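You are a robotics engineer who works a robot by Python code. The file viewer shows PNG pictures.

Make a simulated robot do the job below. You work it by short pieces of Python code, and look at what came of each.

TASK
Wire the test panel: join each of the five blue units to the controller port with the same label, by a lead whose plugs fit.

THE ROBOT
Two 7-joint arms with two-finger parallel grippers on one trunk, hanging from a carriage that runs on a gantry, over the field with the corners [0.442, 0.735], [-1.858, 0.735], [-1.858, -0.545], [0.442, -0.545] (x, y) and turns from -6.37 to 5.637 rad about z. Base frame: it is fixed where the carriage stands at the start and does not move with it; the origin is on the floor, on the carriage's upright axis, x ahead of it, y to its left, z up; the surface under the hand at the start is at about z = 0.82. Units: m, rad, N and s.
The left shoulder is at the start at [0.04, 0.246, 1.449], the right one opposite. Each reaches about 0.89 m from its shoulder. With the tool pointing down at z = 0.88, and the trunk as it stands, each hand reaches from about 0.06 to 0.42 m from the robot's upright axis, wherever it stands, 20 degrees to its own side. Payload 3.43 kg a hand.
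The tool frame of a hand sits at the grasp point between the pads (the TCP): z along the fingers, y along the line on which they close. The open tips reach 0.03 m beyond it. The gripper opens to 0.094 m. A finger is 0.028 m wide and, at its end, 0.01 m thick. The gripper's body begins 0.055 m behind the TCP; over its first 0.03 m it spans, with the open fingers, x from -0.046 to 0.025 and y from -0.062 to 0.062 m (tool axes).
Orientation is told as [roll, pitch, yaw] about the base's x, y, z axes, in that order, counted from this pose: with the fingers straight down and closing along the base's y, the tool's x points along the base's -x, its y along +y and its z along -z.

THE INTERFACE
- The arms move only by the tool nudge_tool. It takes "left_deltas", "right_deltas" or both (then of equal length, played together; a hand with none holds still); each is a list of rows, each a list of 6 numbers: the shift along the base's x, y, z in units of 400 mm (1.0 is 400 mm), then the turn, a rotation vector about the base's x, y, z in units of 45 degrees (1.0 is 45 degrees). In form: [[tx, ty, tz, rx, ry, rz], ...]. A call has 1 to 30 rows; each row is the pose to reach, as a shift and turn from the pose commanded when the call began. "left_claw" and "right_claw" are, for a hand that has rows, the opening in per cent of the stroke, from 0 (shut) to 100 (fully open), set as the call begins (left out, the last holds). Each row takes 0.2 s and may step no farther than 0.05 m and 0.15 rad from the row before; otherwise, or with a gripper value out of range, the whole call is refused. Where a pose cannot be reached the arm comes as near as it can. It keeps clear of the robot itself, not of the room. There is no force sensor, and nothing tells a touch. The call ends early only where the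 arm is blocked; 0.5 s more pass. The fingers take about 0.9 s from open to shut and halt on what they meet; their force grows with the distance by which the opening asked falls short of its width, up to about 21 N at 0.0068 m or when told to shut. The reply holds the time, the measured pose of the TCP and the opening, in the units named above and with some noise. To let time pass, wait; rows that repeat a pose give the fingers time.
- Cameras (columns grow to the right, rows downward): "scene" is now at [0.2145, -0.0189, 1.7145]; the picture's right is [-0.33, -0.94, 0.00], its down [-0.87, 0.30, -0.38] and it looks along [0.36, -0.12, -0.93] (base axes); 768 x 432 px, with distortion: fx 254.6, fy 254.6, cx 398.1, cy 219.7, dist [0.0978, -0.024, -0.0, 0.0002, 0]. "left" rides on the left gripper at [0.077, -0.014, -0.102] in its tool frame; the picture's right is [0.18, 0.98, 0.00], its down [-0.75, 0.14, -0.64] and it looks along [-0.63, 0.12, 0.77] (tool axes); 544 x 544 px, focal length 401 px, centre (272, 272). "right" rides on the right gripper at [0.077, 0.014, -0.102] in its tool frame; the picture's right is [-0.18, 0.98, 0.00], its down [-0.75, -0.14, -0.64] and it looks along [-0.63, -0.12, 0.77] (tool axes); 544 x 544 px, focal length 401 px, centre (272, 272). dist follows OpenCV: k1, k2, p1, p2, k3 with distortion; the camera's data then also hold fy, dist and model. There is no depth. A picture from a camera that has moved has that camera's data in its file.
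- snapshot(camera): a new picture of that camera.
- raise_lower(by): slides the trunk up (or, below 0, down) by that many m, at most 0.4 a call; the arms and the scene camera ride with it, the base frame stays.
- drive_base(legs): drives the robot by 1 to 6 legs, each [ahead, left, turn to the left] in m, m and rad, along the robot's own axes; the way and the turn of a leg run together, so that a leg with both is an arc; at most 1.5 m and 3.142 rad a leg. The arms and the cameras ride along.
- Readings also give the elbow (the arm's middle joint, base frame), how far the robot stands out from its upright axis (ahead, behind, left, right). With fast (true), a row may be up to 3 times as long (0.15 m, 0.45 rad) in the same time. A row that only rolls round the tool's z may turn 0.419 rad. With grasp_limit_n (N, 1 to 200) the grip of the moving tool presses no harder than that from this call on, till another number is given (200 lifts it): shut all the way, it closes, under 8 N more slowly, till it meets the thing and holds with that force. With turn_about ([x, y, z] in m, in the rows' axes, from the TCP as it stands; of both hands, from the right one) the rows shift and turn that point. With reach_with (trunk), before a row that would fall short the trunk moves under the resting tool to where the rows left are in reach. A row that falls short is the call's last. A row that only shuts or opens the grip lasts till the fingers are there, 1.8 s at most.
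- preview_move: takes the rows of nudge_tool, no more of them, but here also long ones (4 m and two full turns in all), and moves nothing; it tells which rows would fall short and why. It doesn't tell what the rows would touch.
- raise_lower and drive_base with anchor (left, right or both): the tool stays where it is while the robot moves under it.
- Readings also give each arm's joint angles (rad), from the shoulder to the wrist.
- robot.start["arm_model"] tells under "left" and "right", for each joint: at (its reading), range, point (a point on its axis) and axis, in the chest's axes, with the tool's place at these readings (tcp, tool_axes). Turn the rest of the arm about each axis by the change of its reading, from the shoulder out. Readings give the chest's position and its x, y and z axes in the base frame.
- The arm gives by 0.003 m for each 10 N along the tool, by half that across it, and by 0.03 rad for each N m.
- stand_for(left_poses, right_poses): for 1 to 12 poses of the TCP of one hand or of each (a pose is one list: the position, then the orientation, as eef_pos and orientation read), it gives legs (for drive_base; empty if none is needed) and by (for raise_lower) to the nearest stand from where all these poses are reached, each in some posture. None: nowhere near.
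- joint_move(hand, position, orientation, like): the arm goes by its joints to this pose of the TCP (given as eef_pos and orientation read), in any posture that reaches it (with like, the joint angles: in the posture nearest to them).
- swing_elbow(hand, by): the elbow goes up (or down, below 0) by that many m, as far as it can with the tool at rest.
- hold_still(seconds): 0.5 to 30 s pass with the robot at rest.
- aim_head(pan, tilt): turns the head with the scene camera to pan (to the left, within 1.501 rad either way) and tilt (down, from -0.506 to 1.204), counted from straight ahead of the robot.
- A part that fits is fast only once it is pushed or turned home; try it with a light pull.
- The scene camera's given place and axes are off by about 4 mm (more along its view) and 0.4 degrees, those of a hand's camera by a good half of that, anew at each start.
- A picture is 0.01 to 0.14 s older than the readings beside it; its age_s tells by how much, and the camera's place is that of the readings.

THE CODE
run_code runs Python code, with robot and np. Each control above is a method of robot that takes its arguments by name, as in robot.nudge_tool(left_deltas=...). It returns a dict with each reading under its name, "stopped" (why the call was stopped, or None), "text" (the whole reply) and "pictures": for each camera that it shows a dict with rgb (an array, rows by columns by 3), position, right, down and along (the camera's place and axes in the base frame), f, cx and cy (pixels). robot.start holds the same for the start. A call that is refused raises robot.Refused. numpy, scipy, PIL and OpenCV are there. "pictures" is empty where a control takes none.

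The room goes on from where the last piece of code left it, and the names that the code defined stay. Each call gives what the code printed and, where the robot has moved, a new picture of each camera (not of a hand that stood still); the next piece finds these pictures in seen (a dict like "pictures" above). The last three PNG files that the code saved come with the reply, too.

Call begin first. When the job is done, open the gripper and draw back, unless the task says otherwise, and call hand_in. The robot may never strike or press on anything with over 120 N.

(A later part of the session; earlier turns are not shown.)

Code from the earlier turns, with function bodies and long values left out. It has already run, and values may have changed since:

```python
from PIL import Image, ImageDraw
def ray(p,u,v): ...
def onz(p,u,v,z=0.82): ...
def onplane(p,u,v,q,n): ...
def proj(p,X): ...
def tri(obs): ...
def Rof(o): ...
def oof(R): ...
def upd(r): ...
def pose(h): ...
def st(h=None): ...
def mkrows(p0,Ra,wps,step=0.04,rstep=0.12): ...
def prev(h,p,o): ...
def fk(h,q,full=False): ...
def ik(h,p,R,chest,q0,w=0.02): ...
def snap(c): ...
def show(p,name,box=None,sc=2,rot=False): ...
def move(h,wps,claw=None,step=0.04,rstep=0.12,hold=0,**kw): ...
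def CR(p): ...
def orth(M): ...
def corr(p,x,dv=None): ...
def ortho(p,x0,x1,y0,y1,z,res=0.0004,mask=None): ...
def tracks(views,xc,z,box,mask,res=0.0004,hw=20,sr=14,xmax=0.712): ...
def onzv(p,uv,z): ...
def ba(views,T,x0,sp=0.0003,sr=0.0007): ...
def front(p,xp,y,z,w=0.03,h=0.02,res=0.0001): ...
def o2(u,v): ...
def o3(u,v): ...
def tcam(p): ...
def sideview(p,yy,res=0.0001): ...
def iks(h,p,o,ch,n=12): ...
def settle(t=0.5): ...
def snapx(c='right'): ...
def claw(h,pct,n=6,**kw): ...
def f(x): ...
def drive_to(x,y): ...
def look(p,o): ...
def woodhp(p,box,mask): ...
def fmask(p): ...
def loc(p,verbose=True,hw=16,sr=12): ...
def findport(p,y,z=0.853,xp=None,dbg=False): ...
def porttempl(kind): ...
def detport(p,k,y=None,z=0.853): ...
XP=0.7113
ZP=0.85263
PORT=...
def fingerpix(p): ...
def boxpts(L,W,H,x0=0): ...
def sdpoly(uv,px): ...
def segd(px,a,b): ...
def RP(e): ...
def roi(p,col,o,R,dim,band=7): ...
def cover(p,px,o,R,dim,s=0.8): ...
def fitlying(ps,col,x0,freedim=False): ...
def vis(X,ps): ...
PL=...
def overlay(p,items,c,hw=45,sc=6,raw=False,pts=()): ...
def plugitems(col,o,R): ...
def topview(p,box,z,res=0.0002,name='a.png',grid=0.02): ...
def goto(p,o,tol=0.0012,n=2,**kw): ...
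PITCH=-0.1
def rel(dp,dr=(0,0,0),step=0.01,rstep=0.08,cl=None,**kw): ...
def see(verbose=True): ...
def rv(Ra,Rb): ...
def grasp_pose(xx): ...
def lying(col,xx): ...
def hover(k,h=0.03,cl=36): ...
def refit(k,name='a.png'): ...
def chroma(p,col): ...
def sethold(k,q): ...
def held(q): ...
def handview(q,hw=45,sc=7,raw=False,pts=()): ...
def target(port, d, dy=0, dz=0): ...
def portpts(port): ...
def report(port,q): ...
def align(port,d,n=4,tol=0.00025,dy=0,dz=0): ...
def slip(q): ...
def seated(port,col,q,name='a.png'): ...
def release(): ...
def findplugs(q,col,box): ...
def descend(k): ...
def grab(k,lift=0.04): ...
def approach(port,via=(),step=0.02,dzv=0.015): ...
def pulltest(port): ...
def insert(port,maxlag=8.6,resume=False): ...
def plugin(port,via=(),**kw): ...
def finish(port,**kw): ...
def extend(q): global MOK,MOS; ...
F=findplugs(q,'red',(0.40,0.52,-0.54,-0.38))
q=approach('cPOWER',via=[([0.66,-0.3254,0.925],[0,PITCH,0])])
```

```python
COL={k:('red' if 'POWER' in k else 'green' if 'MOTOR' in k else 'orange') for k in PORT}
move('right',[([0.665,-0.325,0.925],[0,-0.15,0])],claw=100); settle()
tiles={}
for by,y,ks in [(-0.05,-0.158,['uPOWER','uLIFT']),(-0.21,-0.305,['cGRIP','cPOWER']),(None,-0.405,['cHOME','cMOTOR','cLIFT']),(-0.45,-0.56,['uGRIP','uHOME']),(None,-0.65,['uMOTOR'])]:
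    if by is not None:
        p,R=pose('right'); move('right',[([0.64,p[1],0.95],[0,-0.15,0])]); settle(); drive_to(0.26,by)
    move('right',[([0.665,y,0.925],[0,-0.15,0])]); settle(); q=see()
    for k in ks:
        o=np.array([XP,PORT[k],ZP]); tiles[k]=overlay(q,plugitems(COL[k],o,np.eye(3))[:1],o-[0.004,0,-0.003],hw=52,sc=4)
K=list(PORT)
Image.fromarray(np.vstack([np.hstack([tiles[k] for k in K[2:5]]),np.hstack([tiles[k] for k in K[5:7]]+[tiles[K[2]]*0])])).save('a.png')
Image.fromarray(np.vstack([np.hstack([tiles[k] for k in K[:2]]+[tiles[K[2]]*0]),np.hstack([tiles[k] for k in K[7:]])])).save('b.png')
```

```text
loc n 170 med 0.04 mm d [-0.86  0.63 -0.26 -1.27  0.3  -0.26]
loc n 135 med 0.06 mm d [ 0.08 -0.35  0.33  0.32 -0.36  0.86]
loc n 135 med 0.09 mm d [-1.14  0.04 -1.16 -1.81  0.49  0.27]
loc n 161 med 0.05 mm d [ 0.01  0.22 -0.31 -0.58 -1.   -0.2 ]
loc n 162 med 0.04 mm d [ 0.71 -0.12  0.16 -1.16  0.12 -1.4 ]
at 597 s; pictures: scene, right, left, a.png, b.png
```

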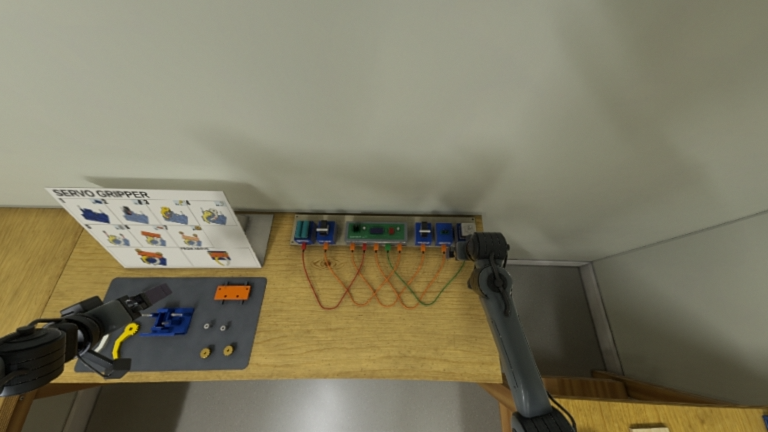

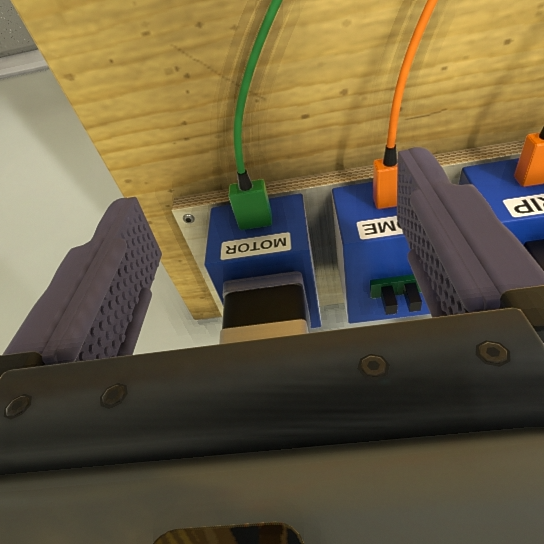

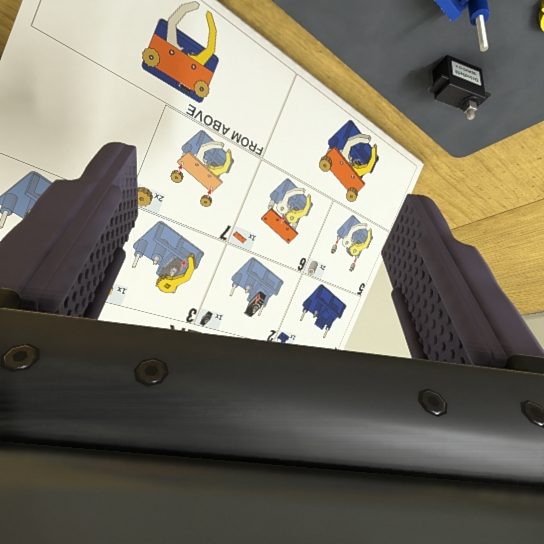

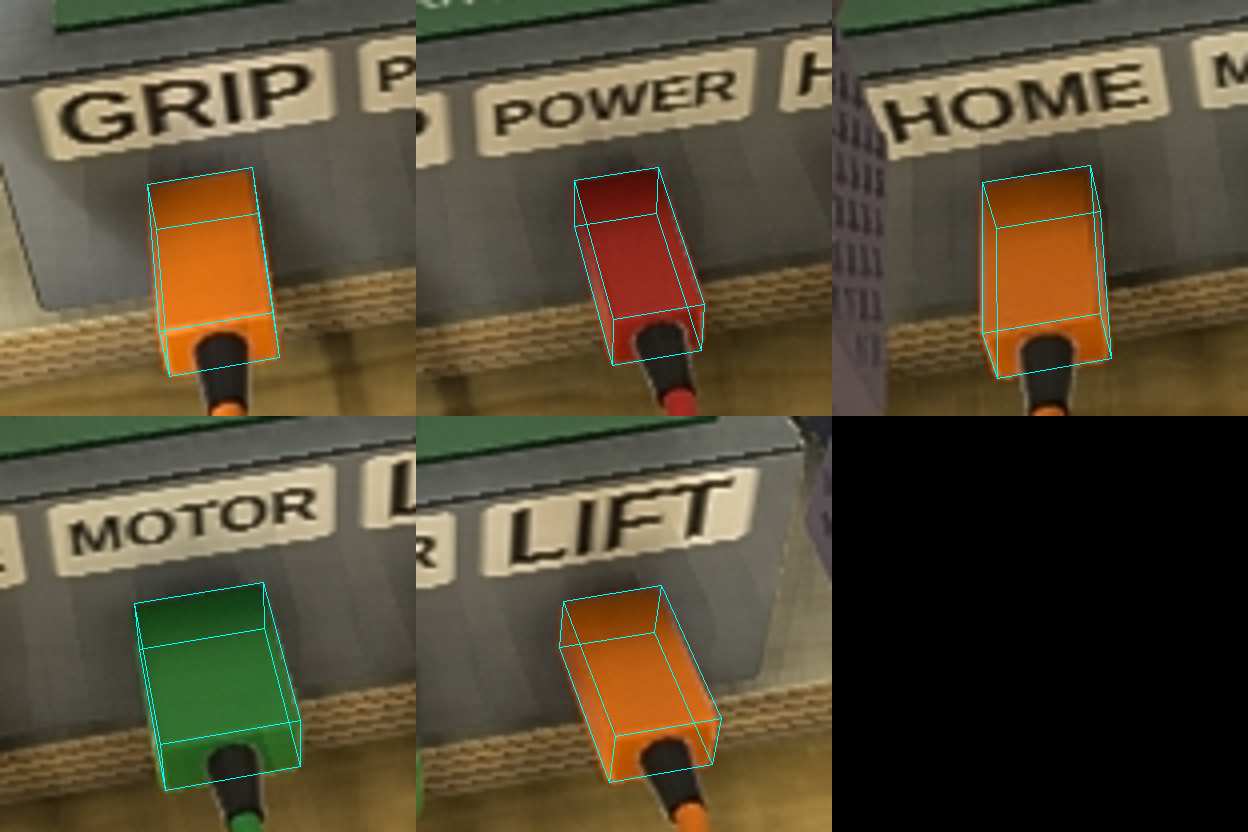

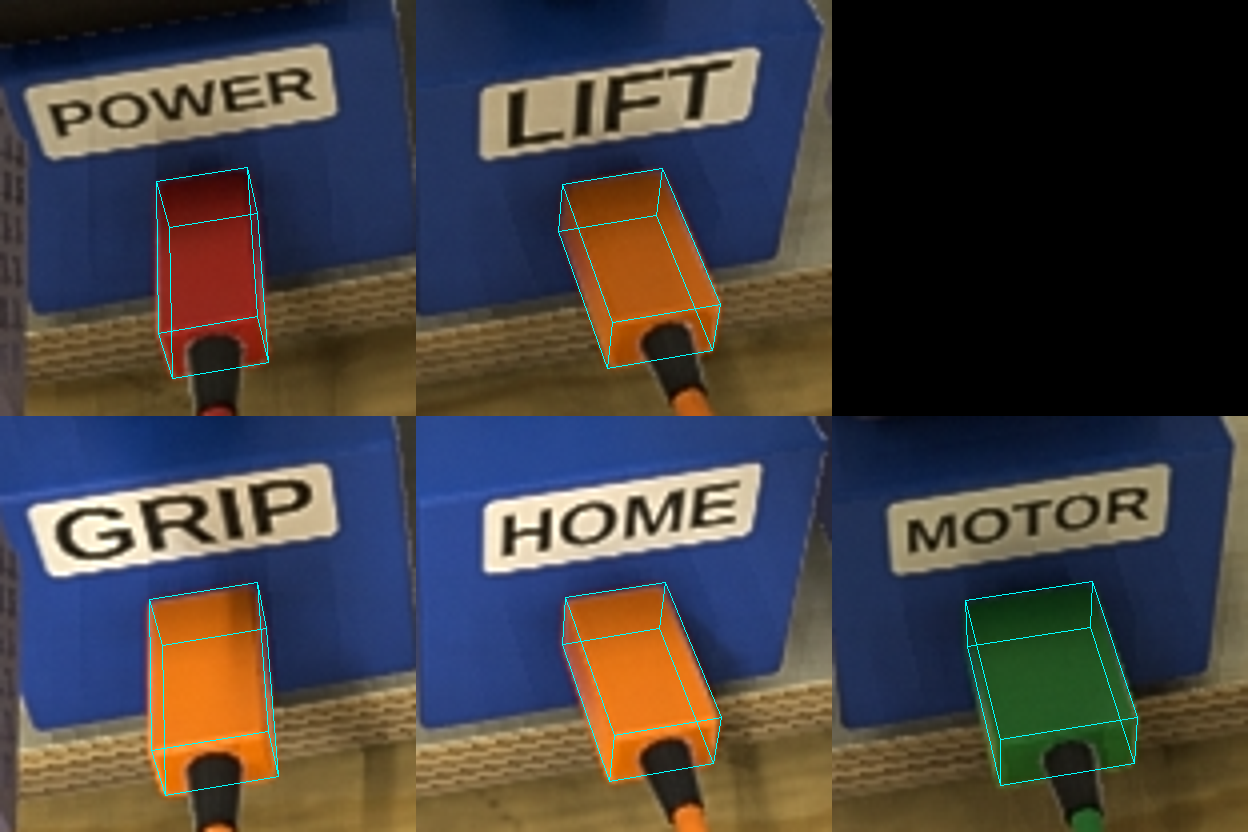

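```python
move('right',[([0.64,-0.66,0.98],[0,-0.3,0]),([0.63,-0.72,1.06],[0,-0.6,0])]); settle()
drive_to(0.08,-0.40); upd(robot.aim_head(pan=0,tilt=1.0)); settle(2); st()
sc=snapx('scene'); u,v=proj(sc,[0.62,-0.39,0.83]).astype(int); show(sc,'a.png',(u-120,v-70,u+120,v+70),5)
```

```text
OFF [ 0.0007  0.0089 -0.0114] [0.0034 0.04   0.0012] ["right hand out of reach, approached as far as the arm can: row 5 (row 5: the arm would meet the robot's body; short by 0.014 m and 0.035 rad)"]
left [0.3231, 0.1691, 1.0988] [0.002, -0.499, 0.512] gap 0.094 q [0.665, 2.107, -1.475, 2.293, -0.33, -0.394, 2.122] el [0.0203, 0.1561, 1.5491]
right [0.4488, -0.6599, 1.0492] [0.005, -0.56, -0.003] gap 0.0943 q [-0.445, -0.183, 0.089, 2.391, 0.148, -1.374, -0.33] el [0.0056, -0.5888, 1.1151]
t 604.6 base [0.0779, -0.3989, 0.022] chest [0.079, -0.3974, 1.428]
at 605 s; pictures: scene, right, left, a.png
```

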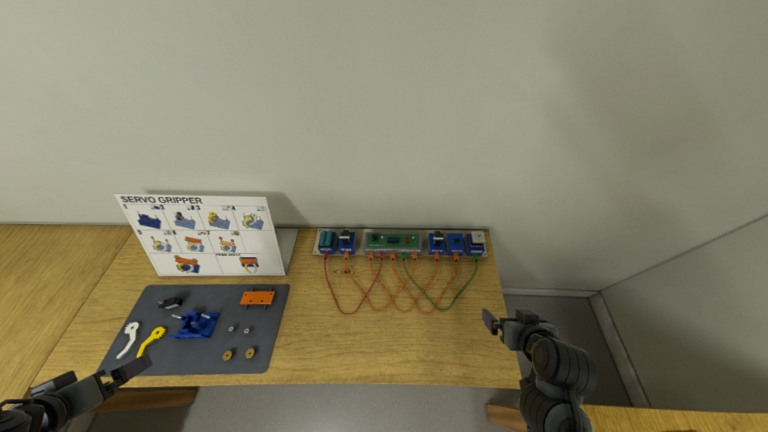

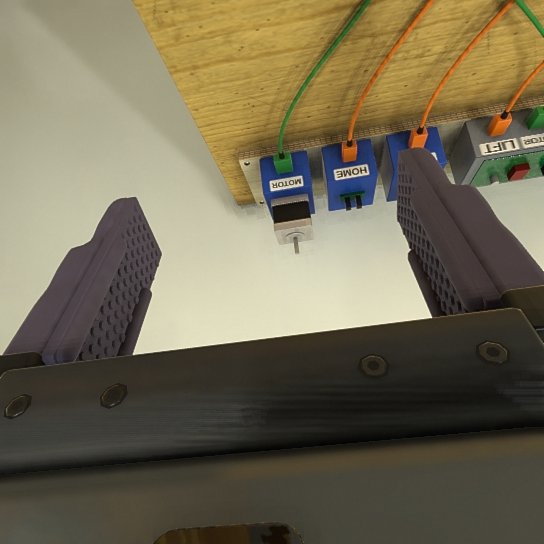

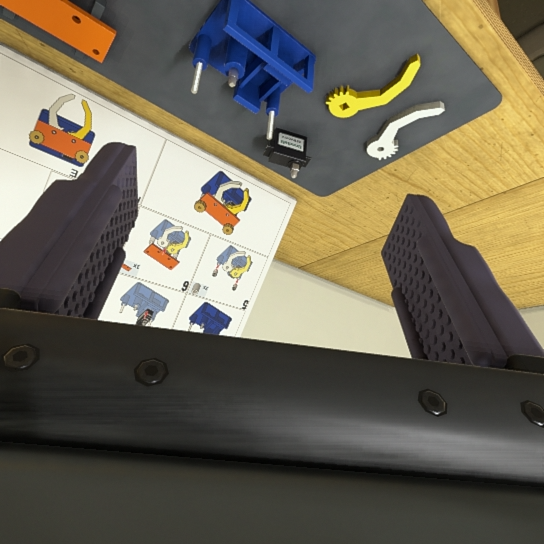

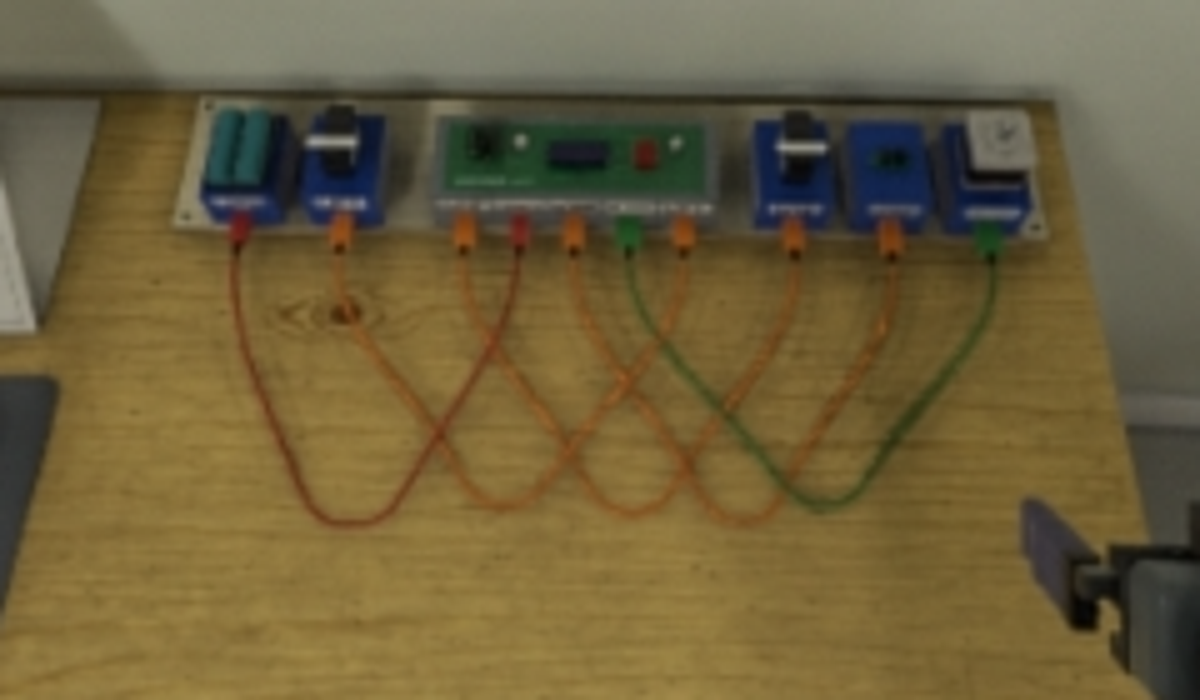

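Request:
hand_in()

```text
Handed in.
```

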